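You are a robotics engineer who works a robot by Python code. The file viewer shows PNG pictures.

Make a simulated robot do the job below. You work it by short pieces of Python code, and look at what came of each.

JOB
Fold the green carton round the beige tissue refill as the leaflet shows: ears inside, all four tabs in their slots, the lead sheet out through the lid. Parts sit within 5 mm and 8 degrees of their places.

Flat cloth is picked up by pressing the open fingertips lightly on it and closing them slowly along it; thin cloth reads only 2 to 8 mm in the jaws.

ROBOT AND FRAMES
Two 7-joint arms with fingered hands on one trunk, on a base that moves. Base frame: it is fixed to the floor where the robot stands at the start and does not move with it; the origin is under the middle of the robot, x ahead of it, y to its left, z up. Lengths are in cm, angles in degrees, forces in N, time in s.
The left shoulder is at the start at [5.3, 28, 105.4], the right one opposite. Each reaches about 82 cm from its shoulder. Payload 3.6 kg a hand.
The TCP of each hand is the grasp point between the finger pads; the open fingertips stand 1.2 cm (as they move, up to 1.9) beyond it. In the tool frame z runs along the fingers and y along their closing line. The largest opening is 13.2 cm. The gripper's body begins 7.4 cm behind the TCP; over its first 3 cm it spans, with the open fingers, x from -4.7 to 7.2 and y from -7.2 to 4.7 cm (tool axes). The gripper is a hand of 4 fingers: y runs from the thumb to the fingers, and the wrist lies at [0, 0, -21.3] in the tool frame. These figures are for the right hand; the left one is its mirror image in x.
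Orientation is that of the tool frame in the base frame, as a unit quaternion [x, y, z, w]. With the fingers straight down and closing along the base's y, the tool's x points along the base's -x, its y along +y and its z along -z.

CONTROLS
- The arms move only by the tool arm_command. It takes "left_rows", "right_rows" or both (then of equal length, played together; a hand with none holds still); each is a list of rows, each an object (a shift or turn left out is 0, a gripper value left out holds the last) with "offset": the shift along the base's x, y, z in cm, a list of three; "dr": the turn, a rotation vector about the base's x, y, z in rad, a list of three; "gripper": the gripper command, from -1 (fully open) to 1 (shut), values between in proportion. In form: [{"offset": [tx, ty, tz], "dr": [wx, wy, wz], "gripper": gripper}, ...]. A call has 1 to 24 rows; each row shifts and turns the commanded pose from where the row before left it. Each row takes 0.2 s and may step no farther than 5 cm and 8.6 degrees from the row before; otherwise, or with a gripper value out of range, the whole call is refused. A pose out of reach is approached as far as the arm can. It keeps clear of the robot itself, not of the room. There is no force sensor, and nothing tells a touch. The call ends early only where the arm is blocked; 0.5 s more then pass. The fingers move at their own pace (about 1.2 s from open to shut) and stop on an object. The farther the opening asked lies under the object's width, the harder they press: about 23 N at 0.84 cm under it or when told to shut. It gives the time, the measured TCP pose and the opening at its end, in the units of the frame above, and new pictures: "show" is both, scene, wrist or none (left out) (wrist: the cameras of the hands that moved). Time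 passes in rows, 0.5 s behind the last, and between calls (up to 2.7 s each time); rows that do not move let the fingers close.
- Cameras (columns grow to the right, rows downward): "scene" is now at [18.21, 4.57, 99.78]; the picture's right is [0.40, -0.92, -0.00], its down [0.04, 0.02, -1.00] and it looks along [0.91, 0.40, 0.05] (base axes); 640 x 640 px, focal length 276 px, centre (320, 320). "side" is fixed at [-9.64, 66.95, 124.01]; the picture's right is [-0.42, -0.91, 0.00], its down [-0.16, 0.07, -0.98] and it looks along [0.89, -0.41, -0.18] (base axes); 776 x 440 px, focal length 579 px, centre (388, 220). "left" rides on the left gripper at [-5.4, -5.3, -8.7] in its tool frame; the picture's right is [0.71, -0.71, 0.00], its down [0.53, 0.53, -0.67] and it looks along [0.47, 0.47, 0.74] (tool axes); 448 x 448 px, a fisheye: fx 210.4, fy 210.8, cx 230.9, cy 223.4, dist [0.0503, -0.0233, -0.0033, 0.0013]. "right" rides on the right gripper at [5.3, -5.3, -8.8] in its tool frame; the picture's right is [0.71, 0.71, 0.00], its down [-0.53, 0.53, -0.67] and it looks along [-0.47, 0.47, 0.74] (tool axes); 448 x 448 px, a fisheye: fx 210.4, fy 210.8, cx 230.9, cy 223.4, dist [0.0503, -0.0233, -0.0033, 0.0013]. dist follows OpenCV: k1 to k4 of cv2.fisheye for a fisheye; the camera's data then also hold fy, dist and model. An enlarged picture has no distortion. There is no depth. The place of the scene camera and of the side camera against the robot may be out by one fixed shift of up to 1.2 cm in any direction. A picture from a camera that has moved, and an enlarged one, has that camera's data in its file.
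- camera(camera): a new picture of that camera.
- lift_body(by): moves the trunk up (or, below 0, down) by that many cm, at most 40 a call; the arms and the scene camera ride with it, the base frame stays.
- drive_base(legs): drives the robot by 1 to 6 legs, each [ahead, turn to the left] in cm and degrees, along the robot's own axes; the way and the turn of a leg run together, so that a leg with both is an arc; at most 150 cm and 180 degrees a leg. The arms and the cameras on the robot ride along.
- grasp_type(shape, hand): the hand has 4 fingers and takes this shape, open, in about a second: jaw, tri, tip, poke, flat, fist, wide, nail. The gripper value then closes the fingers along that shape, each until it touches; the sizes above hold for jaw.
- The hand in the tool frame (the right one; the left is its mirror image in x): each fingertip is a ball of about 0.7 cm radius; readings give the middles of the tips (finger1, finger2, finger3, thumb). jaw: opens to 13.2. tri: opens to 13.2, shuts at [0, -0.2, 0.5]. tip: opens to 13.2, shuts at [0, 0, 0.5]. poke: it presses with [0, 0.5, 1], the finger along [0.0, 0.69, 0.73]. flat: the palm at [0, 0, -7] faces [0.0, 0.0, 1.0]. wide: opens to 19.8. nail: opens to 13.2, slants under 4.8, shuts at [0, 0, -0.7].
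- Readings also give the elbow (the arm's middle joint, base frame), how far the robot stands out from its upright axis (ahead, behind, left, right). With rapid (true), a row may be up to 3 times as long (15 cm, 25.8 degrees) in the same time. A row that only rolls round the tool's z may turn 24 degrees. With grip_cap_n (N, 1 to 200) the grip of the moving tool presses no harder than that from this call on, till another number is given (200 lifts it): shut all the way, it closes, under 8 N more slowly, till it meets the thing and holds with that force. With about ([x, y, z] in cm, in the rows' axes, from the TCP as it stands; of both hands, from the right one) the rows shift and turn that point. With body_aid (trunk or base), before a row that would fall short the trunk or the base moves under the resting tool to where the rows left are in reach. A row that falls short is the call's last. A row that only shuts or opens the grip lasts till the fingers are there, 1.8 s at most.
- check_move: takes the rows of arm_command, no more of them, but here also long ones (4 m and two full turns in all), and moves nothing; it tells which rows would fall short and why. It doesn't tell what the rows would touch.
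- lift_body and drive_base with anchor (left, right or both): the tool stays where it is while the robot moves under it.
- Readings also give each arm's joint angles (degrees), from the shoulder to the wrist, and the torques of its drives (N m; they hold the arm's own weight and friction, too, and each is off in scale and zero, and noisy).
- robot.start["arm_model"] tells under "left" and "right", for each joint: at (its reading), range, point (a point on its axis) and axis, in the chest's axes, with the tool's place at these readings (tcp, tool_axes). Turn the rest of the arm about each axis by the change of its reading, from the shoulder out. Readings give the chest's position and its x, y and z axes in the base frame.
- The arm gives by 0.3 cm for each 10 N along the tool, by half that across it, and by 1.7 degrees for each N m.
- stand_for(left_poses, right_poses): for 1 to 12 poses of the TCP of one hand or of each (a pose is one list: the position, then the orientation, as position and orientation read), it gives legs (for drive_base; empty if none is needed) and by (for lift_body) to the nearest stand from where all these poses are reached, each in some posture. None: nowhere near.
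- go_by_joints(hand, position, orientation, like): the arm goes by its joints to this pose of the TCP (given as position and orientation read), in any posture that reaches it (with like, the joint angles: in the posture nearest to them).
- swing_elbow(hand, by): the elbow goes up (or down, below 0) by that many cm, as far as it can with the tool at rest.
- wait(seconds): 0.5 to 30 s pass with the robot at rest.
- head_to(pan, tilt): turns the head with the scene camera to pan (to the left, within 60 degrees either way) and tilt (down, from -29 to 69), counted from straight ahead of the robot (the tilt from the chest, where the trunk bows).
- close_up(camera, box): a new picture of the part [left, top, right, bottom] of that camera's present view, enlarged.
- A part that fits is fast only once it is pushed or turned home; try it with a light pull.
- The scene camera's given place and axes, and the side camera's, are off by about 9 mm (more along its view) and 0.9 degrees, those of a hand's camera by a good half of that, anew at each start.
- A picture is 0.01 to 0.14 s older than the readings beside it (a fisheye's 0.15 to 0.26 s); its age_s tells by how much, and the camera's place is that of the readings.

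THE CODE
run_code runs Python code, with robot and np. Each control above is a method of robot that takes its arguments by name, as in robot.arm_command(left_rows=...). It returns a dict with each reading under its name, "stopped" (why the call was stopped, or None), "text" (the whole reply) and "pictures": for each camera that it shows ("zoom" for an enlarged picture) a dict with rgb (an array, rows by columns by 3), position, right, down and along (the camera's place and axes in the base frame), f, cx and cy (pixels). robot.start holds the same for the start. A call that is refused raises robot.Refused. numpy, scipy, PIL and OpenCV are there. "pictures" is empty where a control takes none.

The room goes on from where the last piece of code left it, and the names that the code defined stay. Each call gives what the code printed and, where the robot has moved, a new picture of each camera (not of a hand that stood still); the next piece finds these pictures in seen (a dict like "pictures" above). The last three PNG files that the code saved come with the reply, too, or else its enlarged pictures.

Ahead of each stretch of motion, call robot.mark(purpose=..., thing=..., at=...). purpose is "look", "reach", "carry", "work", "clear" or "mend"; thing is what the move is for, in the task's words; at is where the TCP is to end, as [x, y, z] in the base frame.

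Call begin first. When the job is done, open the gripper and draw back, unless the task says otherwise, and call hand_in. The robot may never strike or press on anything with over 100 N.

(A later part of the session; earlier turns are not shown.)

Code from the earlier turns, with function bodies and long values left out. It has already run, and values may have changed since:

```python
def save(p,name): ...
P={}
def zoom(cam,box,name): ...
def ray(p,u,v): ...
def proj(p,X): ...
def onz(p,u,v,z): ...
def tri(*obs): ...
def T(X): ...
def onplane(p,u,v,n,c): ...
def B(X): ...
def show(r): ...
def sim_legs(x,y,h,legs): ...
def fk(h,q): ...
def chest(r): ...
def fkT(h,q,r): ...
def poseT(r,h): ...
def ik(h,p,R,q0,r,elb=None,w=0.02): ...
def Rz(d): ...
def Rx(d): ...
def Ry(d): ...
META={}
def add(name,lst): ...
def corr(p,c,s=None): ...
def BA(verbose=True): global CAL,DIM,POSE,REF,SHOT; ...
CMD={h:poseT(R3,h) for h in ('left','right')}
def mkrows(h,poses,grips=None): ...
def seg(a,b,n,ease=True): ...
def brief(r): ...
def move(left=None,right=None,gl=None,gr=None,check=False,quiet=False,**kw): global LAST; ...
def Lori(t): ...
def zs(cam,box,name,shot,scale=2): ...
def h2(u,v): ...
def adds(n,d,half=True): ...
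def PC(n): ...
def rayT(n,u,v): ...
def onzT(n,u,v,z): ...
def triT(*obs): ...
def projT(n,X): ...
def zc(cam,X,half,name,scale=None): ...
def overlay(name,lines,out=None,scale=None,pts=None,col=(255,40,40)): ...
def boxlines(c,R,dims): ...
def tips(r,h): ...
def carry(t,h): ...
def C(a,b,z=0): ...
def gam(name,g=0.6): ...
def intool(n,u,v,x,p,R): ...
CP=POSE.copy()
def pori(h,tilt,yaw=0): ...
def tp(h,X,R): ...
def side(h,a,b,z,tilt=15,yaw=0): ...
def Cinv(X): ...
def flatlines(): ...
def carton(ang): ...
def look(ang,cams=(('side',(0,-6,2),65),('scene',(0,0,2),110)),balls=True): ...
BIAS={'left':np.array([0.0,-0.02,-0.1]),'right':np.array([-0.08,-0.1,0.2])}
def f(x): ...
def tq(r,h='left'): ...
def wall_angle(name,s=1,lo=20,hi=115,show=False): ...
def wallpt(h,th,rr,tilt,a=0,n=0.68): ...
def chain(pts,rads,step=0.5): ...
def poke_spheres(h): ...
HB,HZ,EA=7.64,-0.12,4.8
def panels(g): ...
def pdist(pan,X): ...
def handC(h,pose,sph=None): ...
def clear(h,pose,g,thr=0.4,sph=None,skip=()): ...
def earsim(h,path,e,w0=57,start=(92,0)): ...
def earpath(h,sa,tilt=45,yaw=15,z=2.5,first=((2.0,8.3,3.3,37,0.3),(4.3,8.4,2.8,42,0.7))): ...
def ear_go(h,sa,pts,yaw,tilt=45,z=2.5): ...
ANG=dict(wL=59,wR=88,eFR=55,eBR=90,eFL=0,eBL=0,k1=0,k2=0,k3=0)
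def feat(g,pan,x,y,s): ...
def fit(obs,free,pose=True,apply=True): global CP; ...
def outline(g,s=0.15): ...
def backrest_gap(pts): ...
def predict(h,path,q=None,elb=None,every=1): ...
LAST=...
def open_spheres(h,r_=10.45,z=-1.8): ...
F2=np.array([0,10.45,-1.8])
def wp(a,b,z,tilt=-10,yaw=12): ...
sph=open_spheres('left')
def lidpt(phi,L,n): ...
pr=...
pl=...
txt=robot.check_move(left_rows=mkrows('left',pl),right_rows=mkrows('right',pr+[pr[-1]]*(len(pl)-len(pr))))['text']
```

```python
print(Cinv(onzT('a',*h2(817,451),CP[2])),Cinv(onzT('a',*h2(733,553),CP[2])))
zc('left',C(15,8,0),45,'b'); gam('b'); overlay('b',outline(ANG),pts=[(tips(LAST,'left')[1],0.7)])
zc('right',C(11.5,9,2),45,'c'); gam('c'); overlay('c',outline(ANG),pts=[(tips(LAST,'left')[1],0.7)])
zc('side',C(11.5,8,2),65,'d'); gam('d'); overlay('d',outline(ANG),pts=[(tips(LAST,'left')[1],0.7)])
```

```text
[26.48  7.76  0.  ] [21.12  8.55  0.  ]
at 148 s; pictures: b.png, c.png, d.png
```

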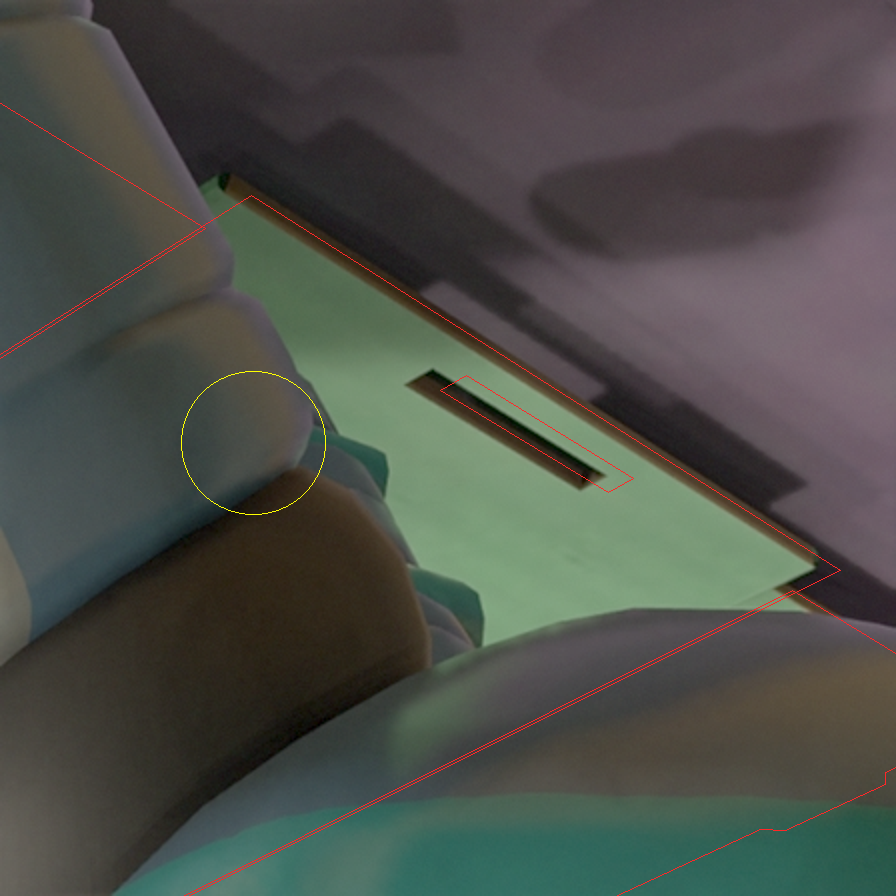

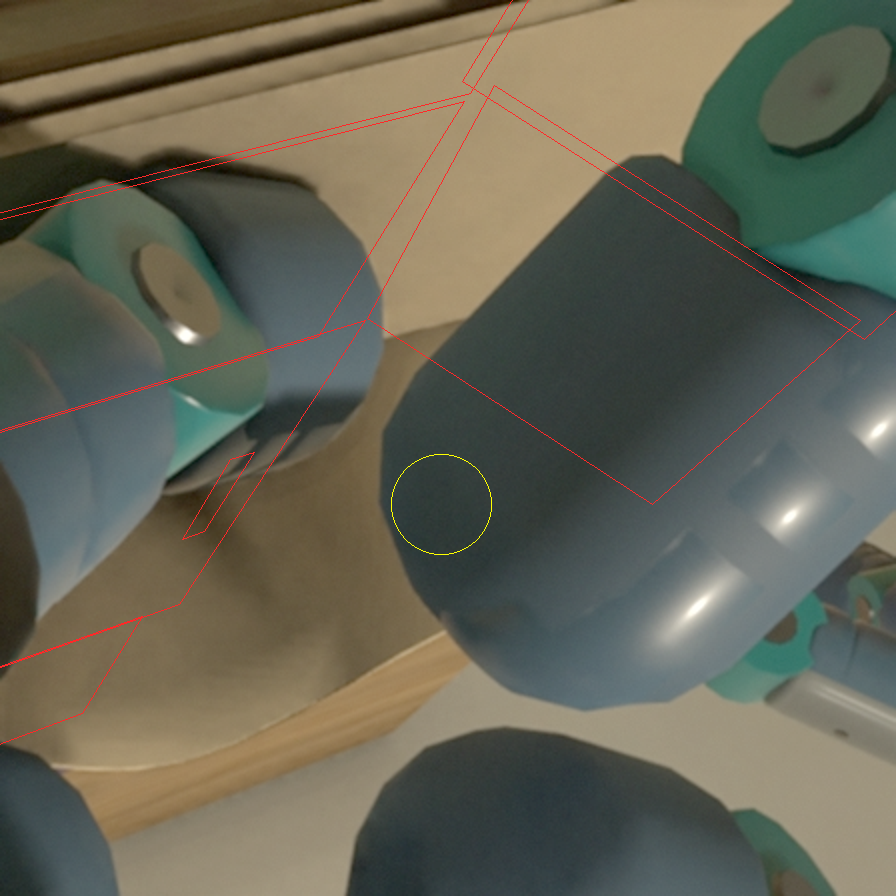

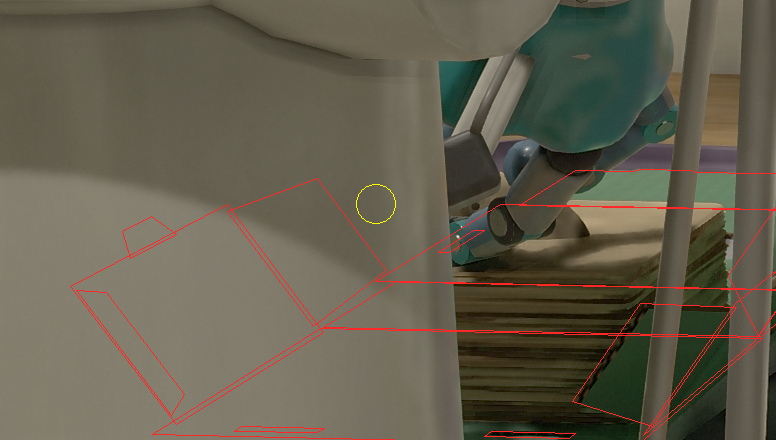

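```python
robot.mark(purpose='mend',thing="carton's back wall",at=list(B(wp(12,8.5,-0.68)[0])))
pl=[wp(11.7,9.4,2.0),wp(12,9.7,0.6),wp(12,9.7,-0.45),wp(12,9.5,-0.68),wp(12,9.0,-0.7),wp(12,8.5,-0.7)]
r=move(pl,None); print(r['left_fingertips'],Cinv(tips(r,'left')[1])); tq(r)
zc('scene',C(18,8,0),45,'a'); gam('a'); overlay('a',outline(ANG),pts=[(t,0.7) for t in tips(r,'left')],scale=2)
zc('side',C(15,-8,1),65,'b'); gam('b'); overlay('b',outline(ANG))
```

```text
t 149.7 stopped None chest z 134.85
left [ 69.78 127.25  87.19] err [ 0.17 -0.08  0.02] [-0.06  0.02 -0.04] w 19.62 elbow [ 50.04 130.68 127.76] j [70.1, 35.6, -112.1, 54.4, -80.9, 53.5, 137.7]
right [ 58.16 107.02  93.72] err [0.17 0.04 0.77] [ 0.48 -0.17  0.08] w 0.0 elbow [ 52.23  71.3  125.48] j [74.9, 4.9, -102.6, 80.5, 38.5, -38.8, 63.9]
[[-10.34, 0.07, -1.77], [0.01, 10.3, -1.57], [10.34, 0.04, -1.87], [0.01, -10.47, -1.93]] [12.16  8.64 -0.84]
  t 149.7 left tip [ 7.94 28.6   3.1 ] torques [15.41, 4.47, 2.69, -0.56, 0.05, 0.03, 0.03]
at 150 s; pictures: scene, left, side, a.png, b.png
```

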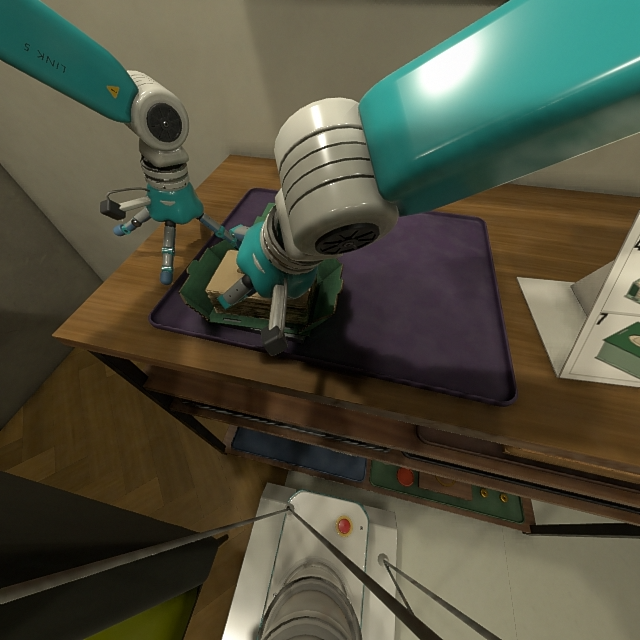

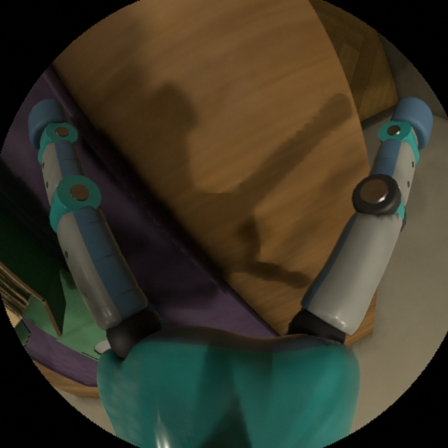

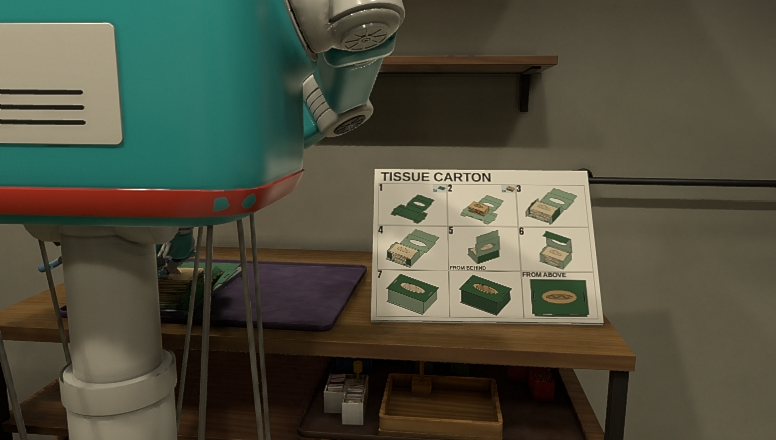

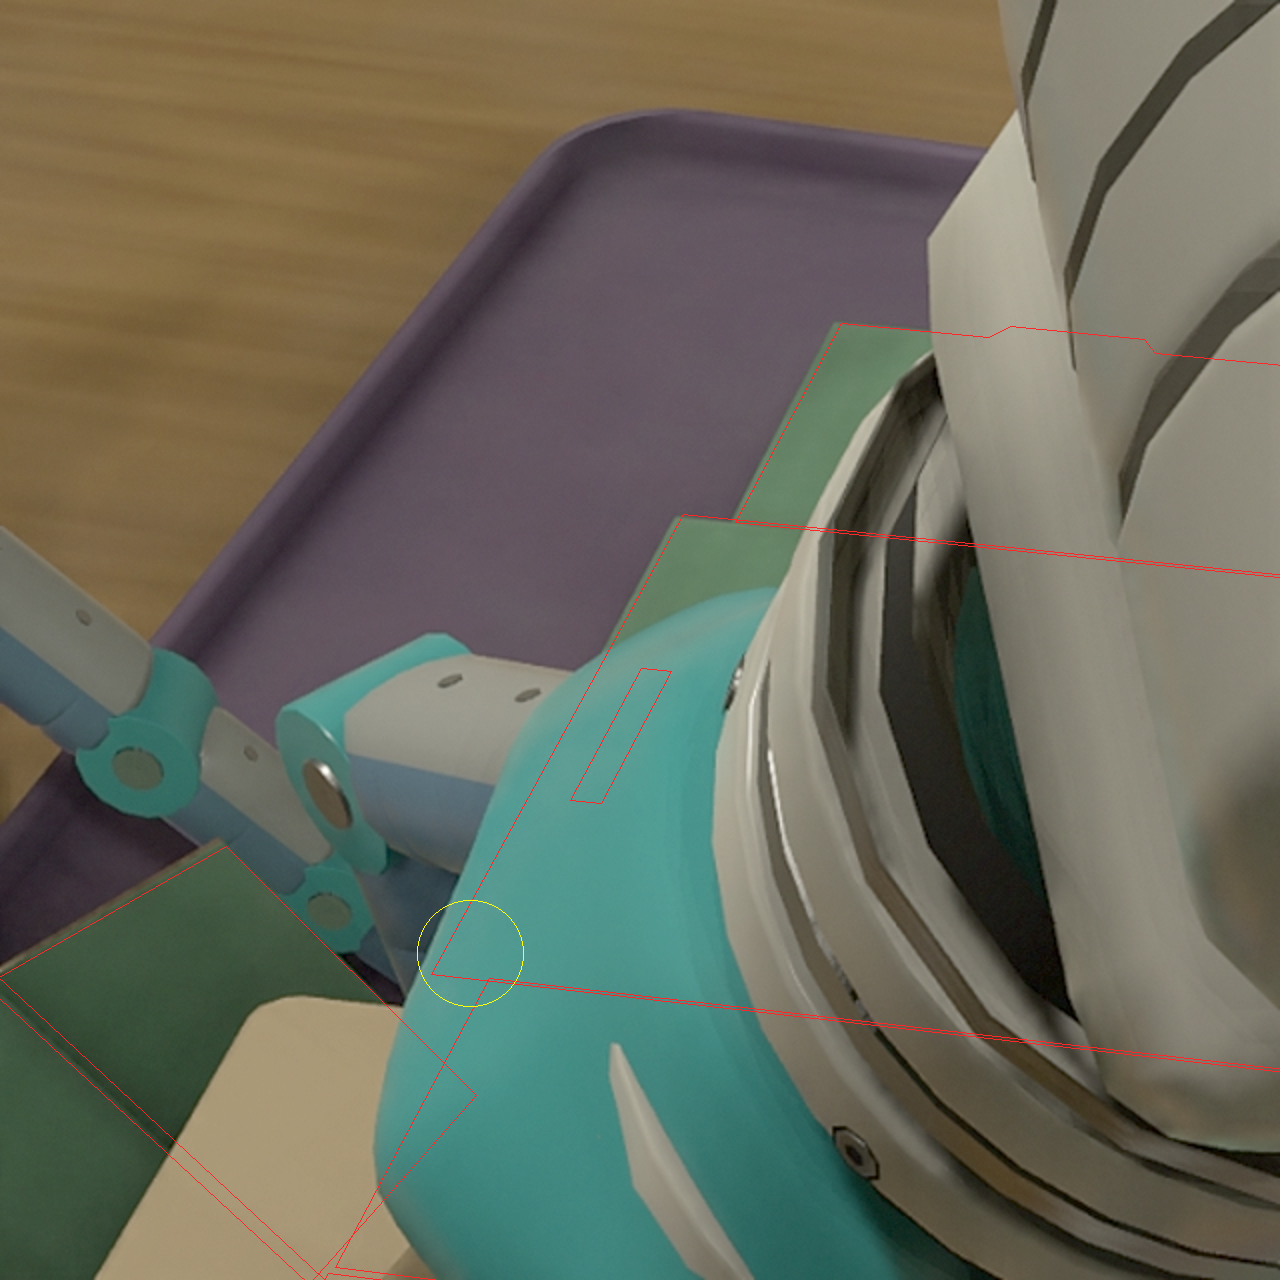

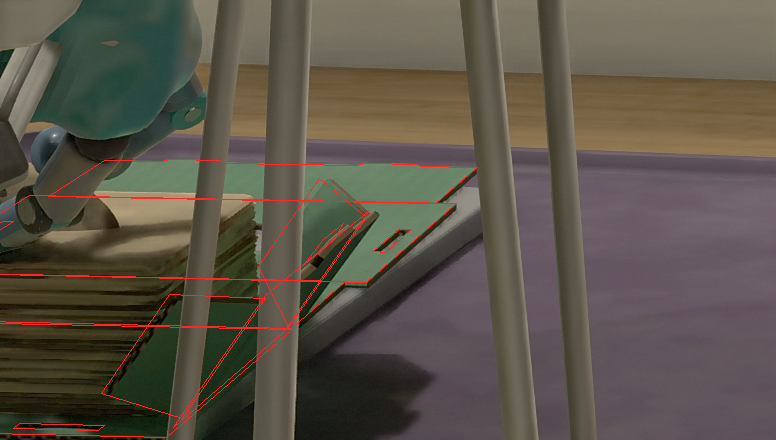

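```python
p,R=poseT(LAST,'left')
for nm,uv,x in [('mid',(138,768),-0.8),('dist',(330,910),-0.68)]:
    for dx in (-0.3,0,0.3):
        t=intool('a',*h2(*uv),x+dx,p,R); print(nm,dx,t,Cinv(p+R@t))
print(R[:,0])
zc('left',C(12,9,0),70,'b'); gam('b',0.5); overlay('b',outline(ANG),pts=[(tips(LAST,'left')[1],0.7)])
zc('right',C(12,9,0),60,'c'); gam('c',0.5); overlay('c',outline(ANG),pts=[(tips(LAST,'left')[1],0.7)])
```

```text
mid -0.3 [-1.1   6.61 -4.74] [10.44 11.43  2.92]
mid 0 [-0.8   6.54 -4.51] [10.71 11.61  2.71]
mid 0.3 [-0.5   6.46 -4.28] [10.98 11.78  2.5 ]
dist -0.3 [-0.98  8.74 -2.82] [10.92  9.73  0.66]
dist 0 [-0.68  8.68 -2.58] [11.19  9.89  0.43]
dist 0.3 [-0.38  8.62 -2.33] [11.47 10.06  0.2 ]
[ 0.97  0.26 -0.  ]
at 150 s; pictures: b.png, c.png
```

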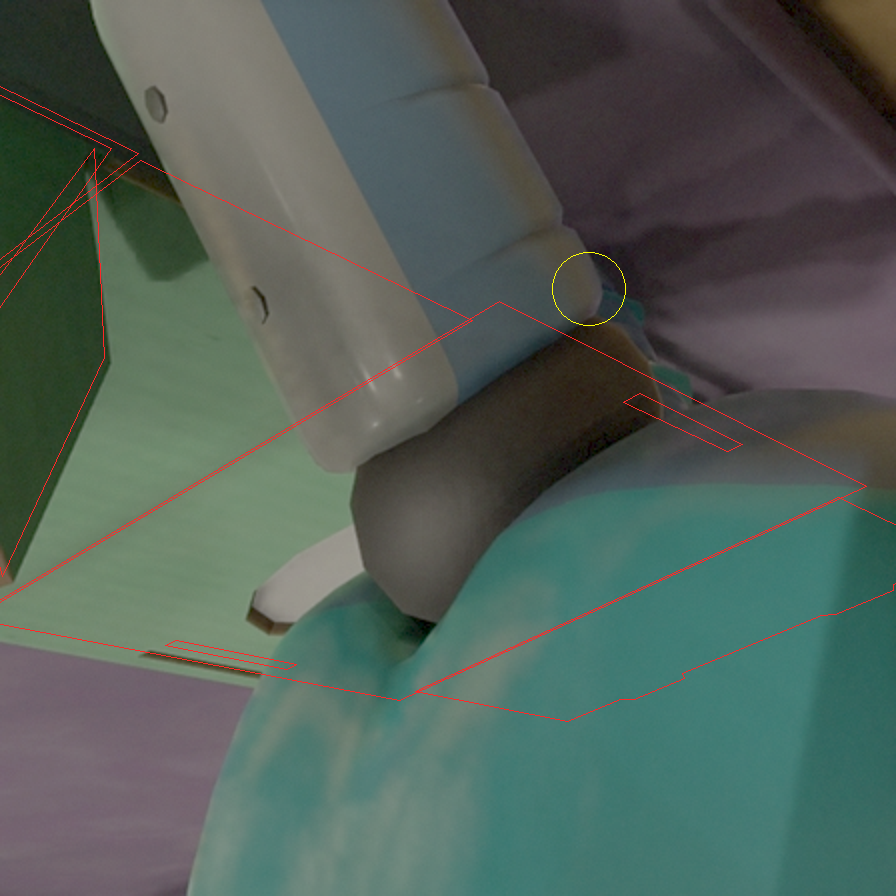

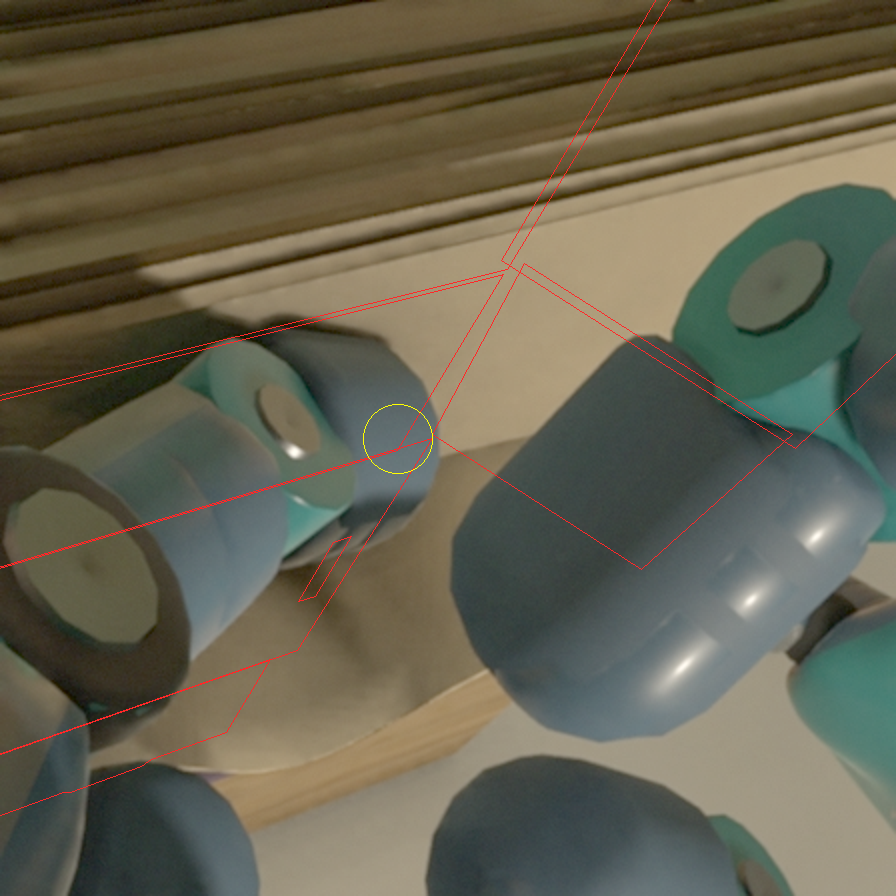

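```python
robot.mark(purpose='work',thing="carton's back wall",at=list(B(wp(6,7.4,6.7)[0])))
pl=[wp(12,8.25,-0.68),wp(12,8.05,-0.6),wp(12,7.92,-0.25),wp(12,7.8,0.3),wp(11.95,7.7,0.9)]
r=move(pl,None); print(r['left_fingertips'],Cinv(tips(r,'left')[1])); tq(r)
zc('scene',C(16,8,3),55,'a'); gam('a'); overlay('a',outline(dict(ANG,k1=13)),pts=[(t,0.7) for t in tips(r,'left')],scale=2)
zc('side',C(15,-8,3),65,'b'); gam('b'); overlay('b',outline(dict(ANG,k1=13)))
```

```text
t 151.2 stopped None chest z 134.85
left [ 69.55 126.61  88.65] err [-0.05  0.08 -0.12] [0.59 0.27 0.18] w 19.62 elbow [ 50.43 130.81 128.61] j [72.4, 36.6, -112.7, 58.1, -81.6, 54.7, 140.7]
right [ 58.12 106.91  93.75] err [ 0.12 -0.07  0.8 ] [ 0.48 -0.17  0.08] w 0.0 elbow [ 52.37  71.23 125.53] j [75.0, 5.1, -102.5, 80.7, 38.5, -38.9, 64.0]
[[-10.34, 0.07, -1.77], [-0.01, 10.36, -1.68], [10.34, 0.04, -1.87], [0.01, -10.47, -1.93]] [11.93  7.95  0.59]
  t 151.2 left tip [ 7.65 27.92  4.68] torques [16.55, 3.26, 3.69, -0.7, 0.32, -0.13, -0.06]
at 151 s; pictures: scene, left, side, a.png, b.png
```

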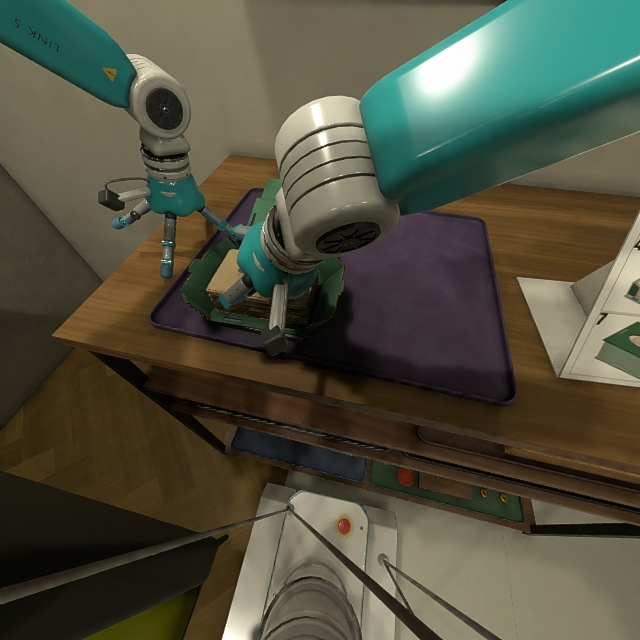

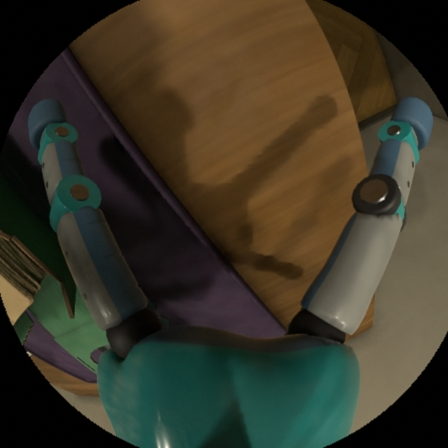

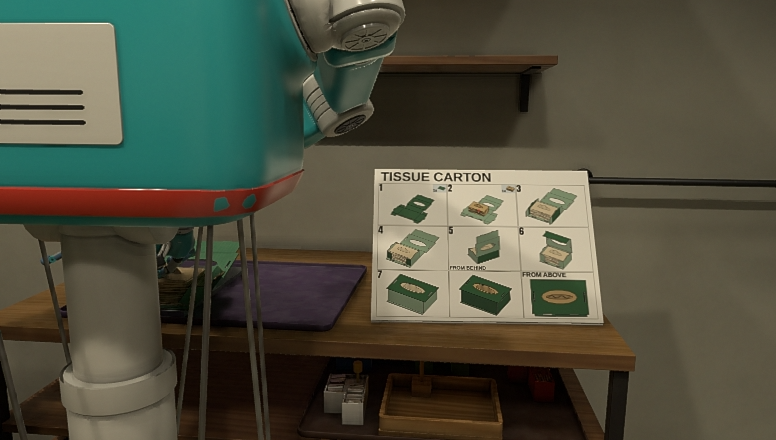

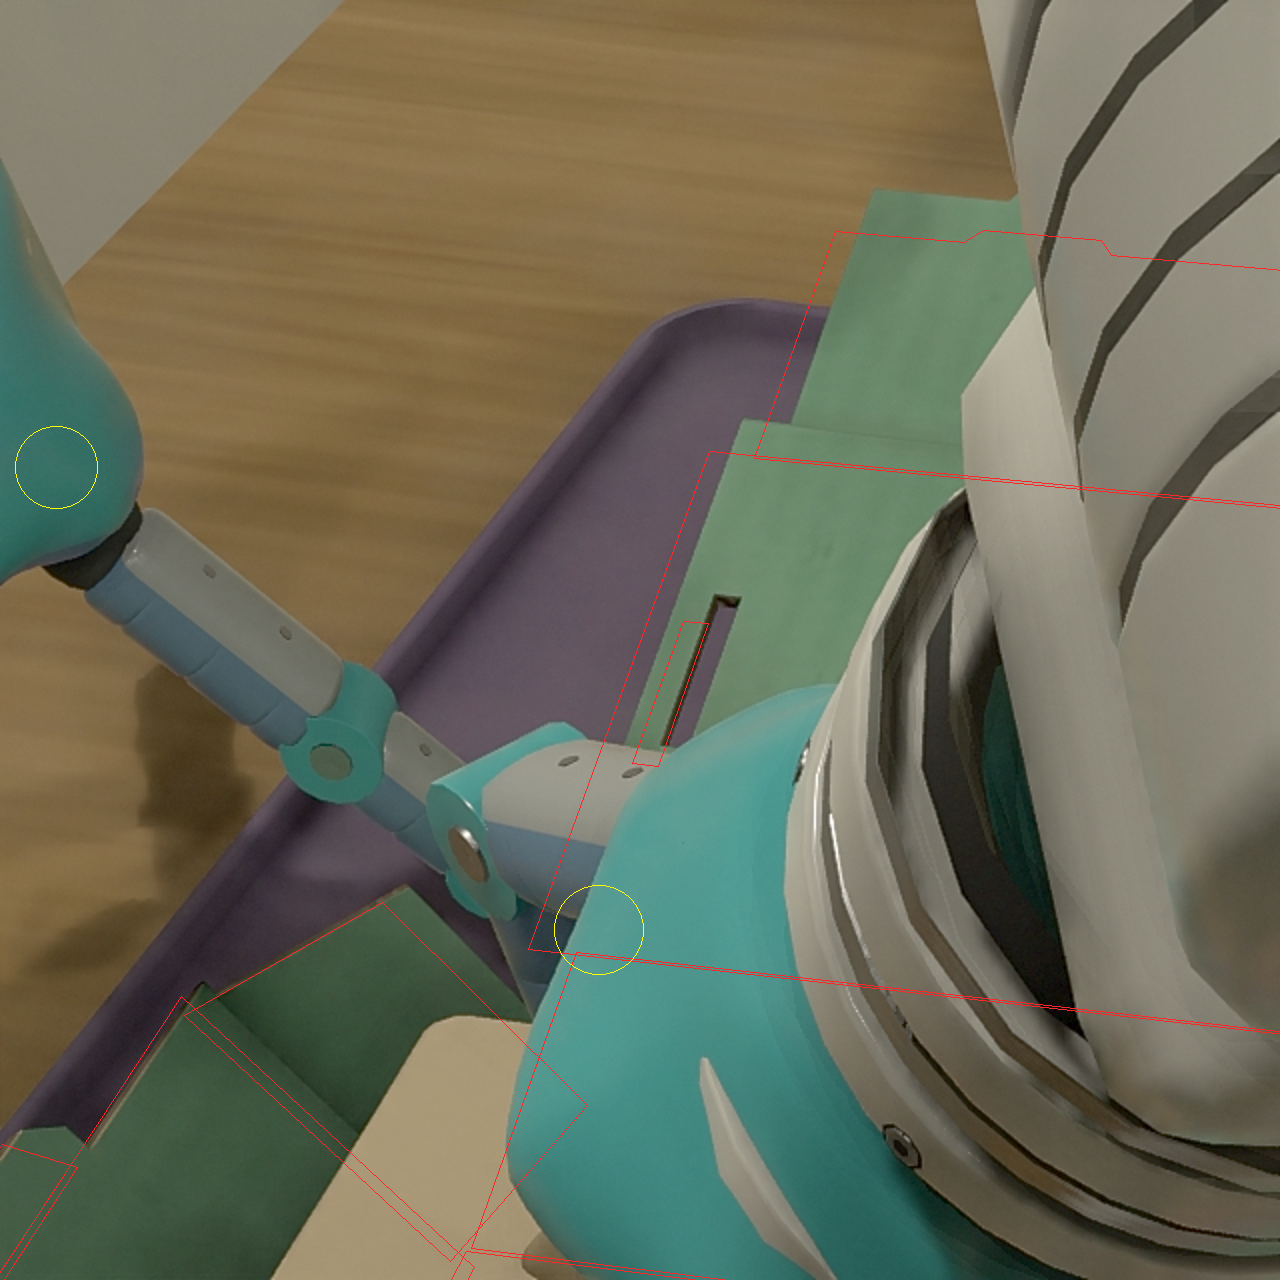

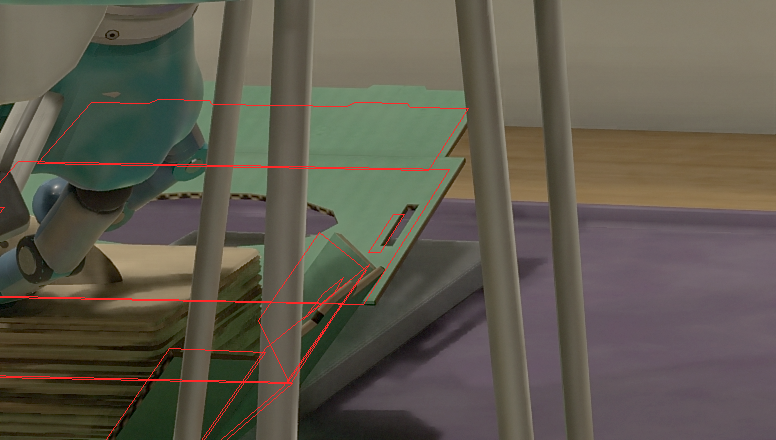

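```python
tipT=CMD['left'][0]+CMD['left'][1]@F2+BIAS['left']
ANG['k1']=14
fit([('a','flap',5.39,7.62,0.15,874,188),('a','lid',10.47,8.42,0.15,743,419),('a','lid',6.76,7.84,0.15,716,597),('a','wL',4.86,5.38,0.15,203,984),('b','lid',10.47,-8.42,0.15,463,157),('b','lid',-0.05,-8.42,0.15,375,301)],['k1','k2'])
print('commanded tip now',Cinv(tipT))
pl=[]
for phi,n,b_,yw in [(23,0.8,7.95,12),(32,0.85,7.85,11),(42,0.9,7.75,9),(52,0.95,7.6,7),(62,1.0,7.45,5),(71,1.0,7.3,3),(79,1.0,7.2,1),(86,1.0,7.15,0),(90,1.0,7.1,0)]:
    a_,z_=lidpt(phi,6.7,n); pl.append(wp(a_,b_,z_,-10,yw))
predict('left',pl,every=4)
print(clear('left',pl[-1],dict(ANG,k1=90,k2=0,eBL=88),1.0,open_spheres('left')))
txt=robot.check_move(left_rows=mkrows('left',pl))['text']; print(txt.splitlines()[0])
if txt.startswith('every'):
    r=move(pl,None); print(r['left_fingertips'],Cinv(tips(r,'left')[1])); tq(r); tq(r,'right')
    g=dict(ANG,k1=88,k2=8,eBL=86,eBR=86)
    zc('scene',C(4,5,11),120,'a'); gam('a'); overlay('a',outline(g),pts=[(t,0.7) for t in tips(r,'left')],scale=2)
    zc('side',C(4,-8,8),90,'b'); gam('b'); overlay('b',outline(g))
    zc('left',C(5,7,4),80,'c'); gam('c'); overlay('c',outline(g))
```

```text
pose [ 60.85 107.78  87.8    1.56] {'k1': 14.9, 'k2': 0.4} res [0.4 0.5 0.8 3.1 0.3 3.1]
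commanded tip now [11.71  8.14  0.9 ]
0 [  73.   37. -112.   59.  -81.   55.  139.] elbow [ 50.41 131.28 129.4 ] err 0.0 gap 18.2
4 [  78.   43. -114.   72.  -85.   55.  140.] elbow [ 50.18 133.32 133.12] err 0.0 gap 19.3
8 [  81.   47. -116.   81.  -89.   54.  142.] elbow [ 49.64 134.69 135.06] err 0.0 gap 19.8
{'f2-back': 0.79, 'f2-lid': 0.0}
every row is in reach
t 153.6 stopped None chest z 134.85
left [ 66.71 125.62  94.44] err [ 0.11 -0.07 -0.01] [0.15 0.05 0.45] w 19.63 elbow [ 49.67 134.75 135.15] j [81.1, 47.0, -115.3, 81.5, -88.9, 54.0, 142.1]
right [ 58.29 106.96  93.83] err [ 0.3  -0.03  0.88] [ 0.48 -0.17  0.08] w 0.0 elbow [ 52.37  71.23 125.53] j [75.0, 5.1, -102.5, 80.7, 38.5, -38.9, 64.0]
[[-10.34, 0.07, -1.77], [-0.04, 10.5, -1.83], [10.34, 0.04, -1.87], [0.01, -10.47, -1.93]] [6.39 7.02 6.59]
  t 153.6 left tip [ 6.28 27.65 10.39] torques [14.73, 3.36, 3.83, 0.82, 0.26, 0.03, -0.18]
  t 153.6 right tip [-2.44 -0.5   5.55] torques [6.07, 0.07, 1.29, 0.39, 1.21, -0.26, 0.03]
at 154 s; pictures: scene, left, side, a.png, b.png, c.png
```

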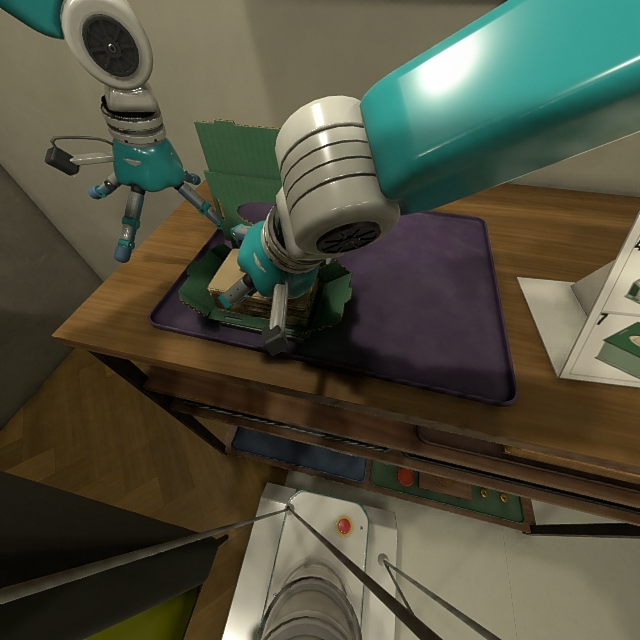

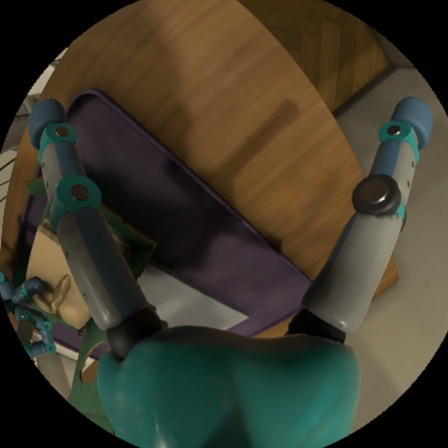

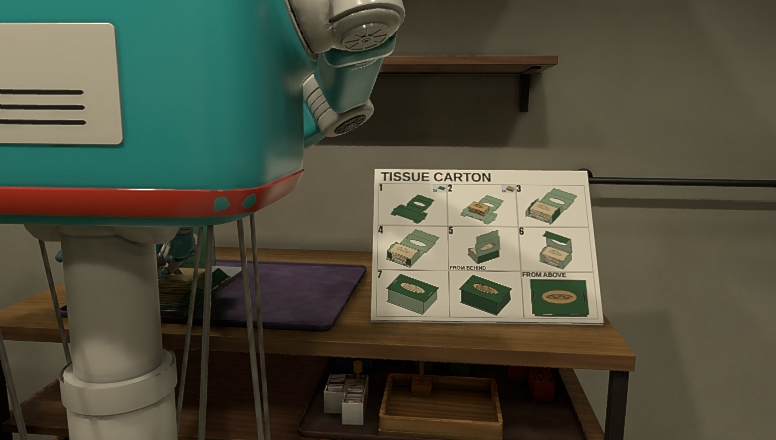

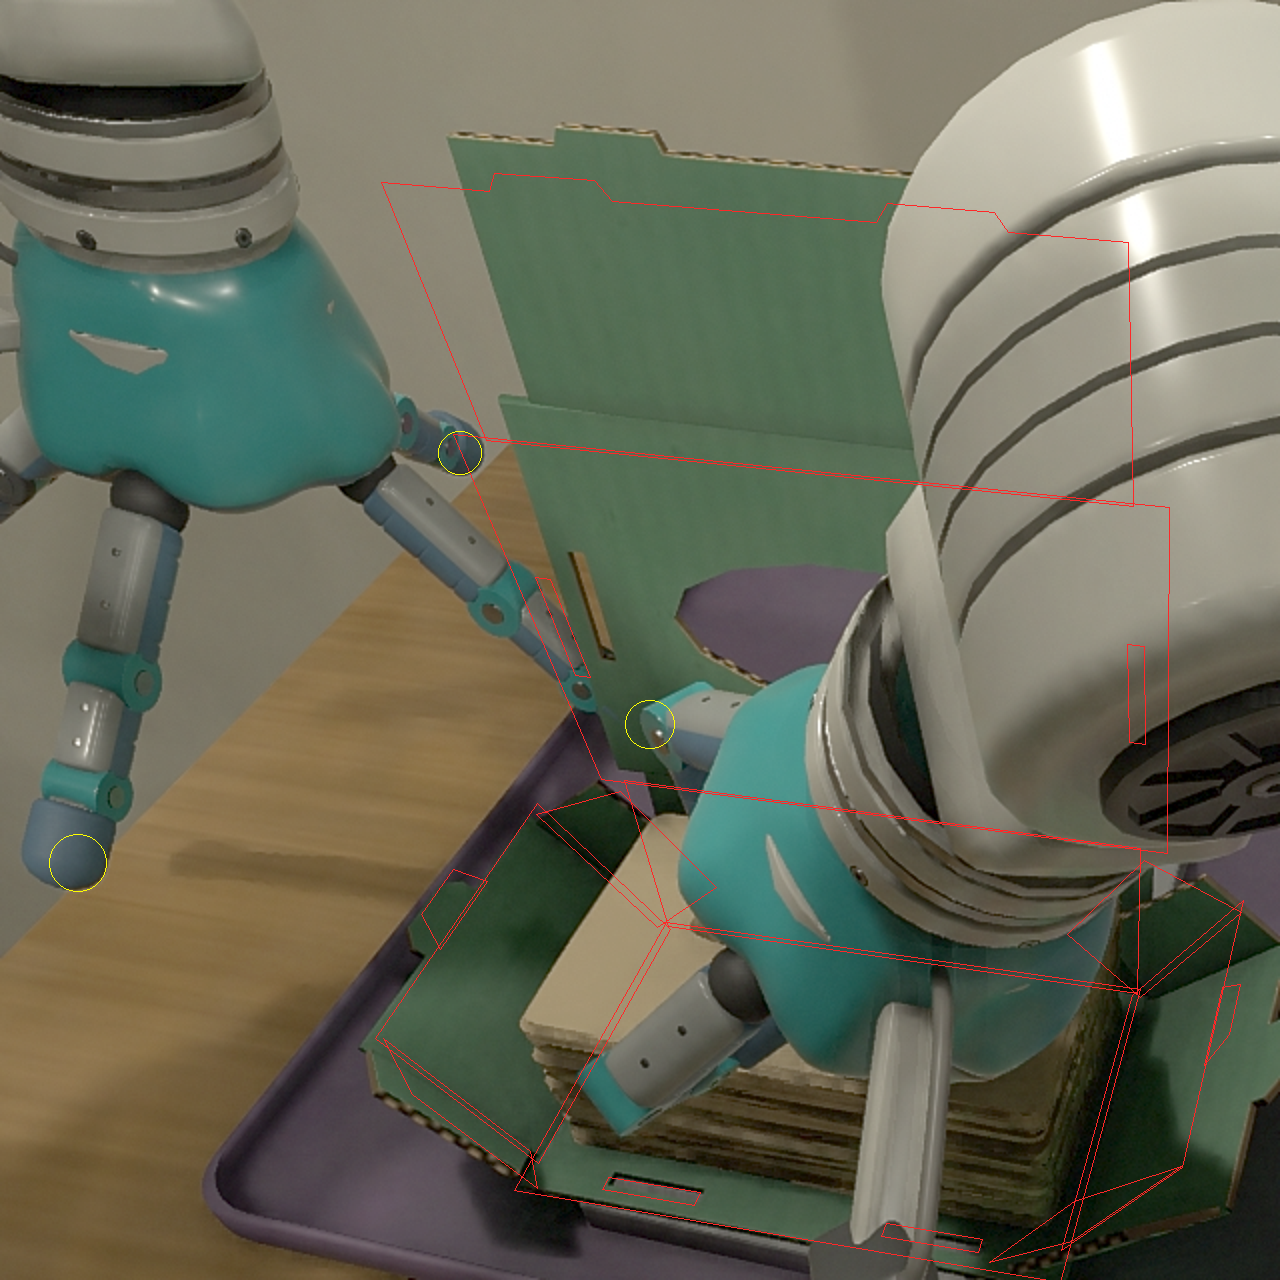

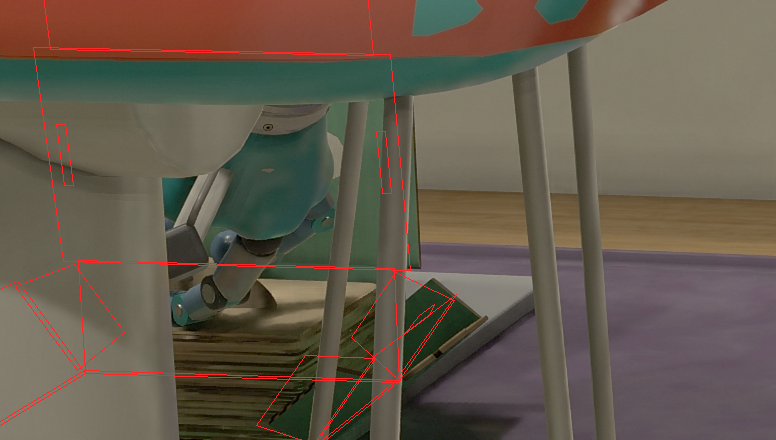

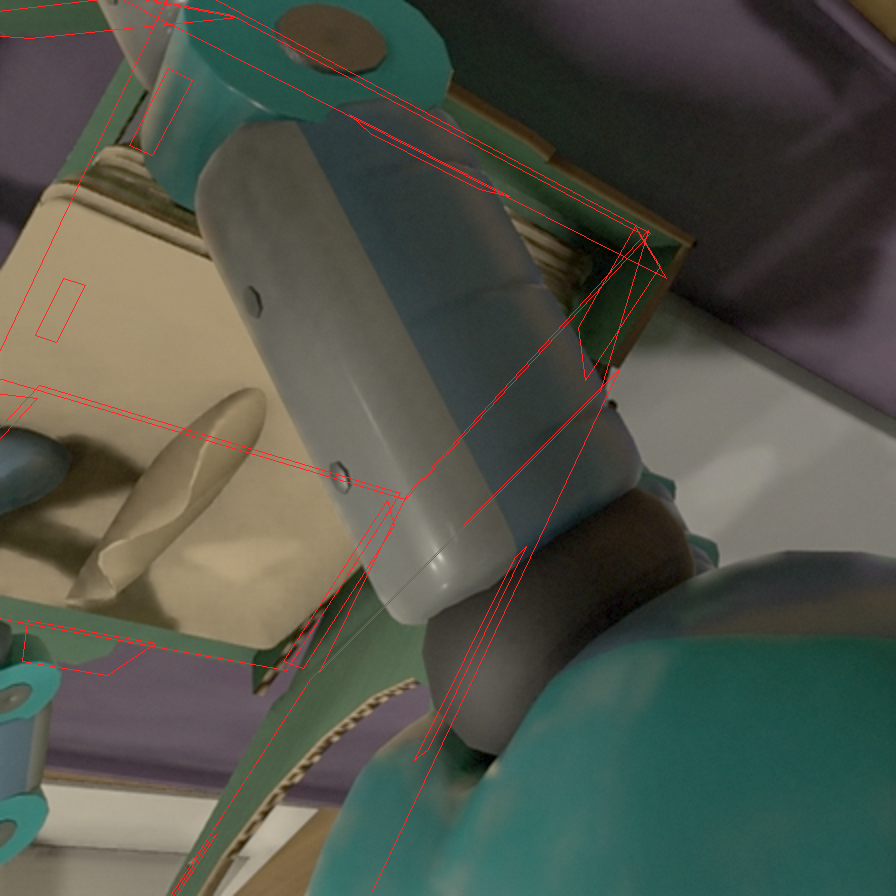

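```python
P['k1a']=P['a']; META['k1a']=('scene','k1a'); P['k1s']=P['b']; META['k1s']=('side','k1s')
zc('scene',C(3,-9,2),45,'a'); gam('a',0.5); overlay('a',[],scale=2)
zc('right',C(4,-8,3),60,'b'); gam('b',0.5); overlay('b',[])
zc('side',C(3,-8,3),65,'c'); gam('c',0.5); overlay('c',[],scale=2)
```

```text
at 154 s; pictures: a.png, b.png, c.png
```

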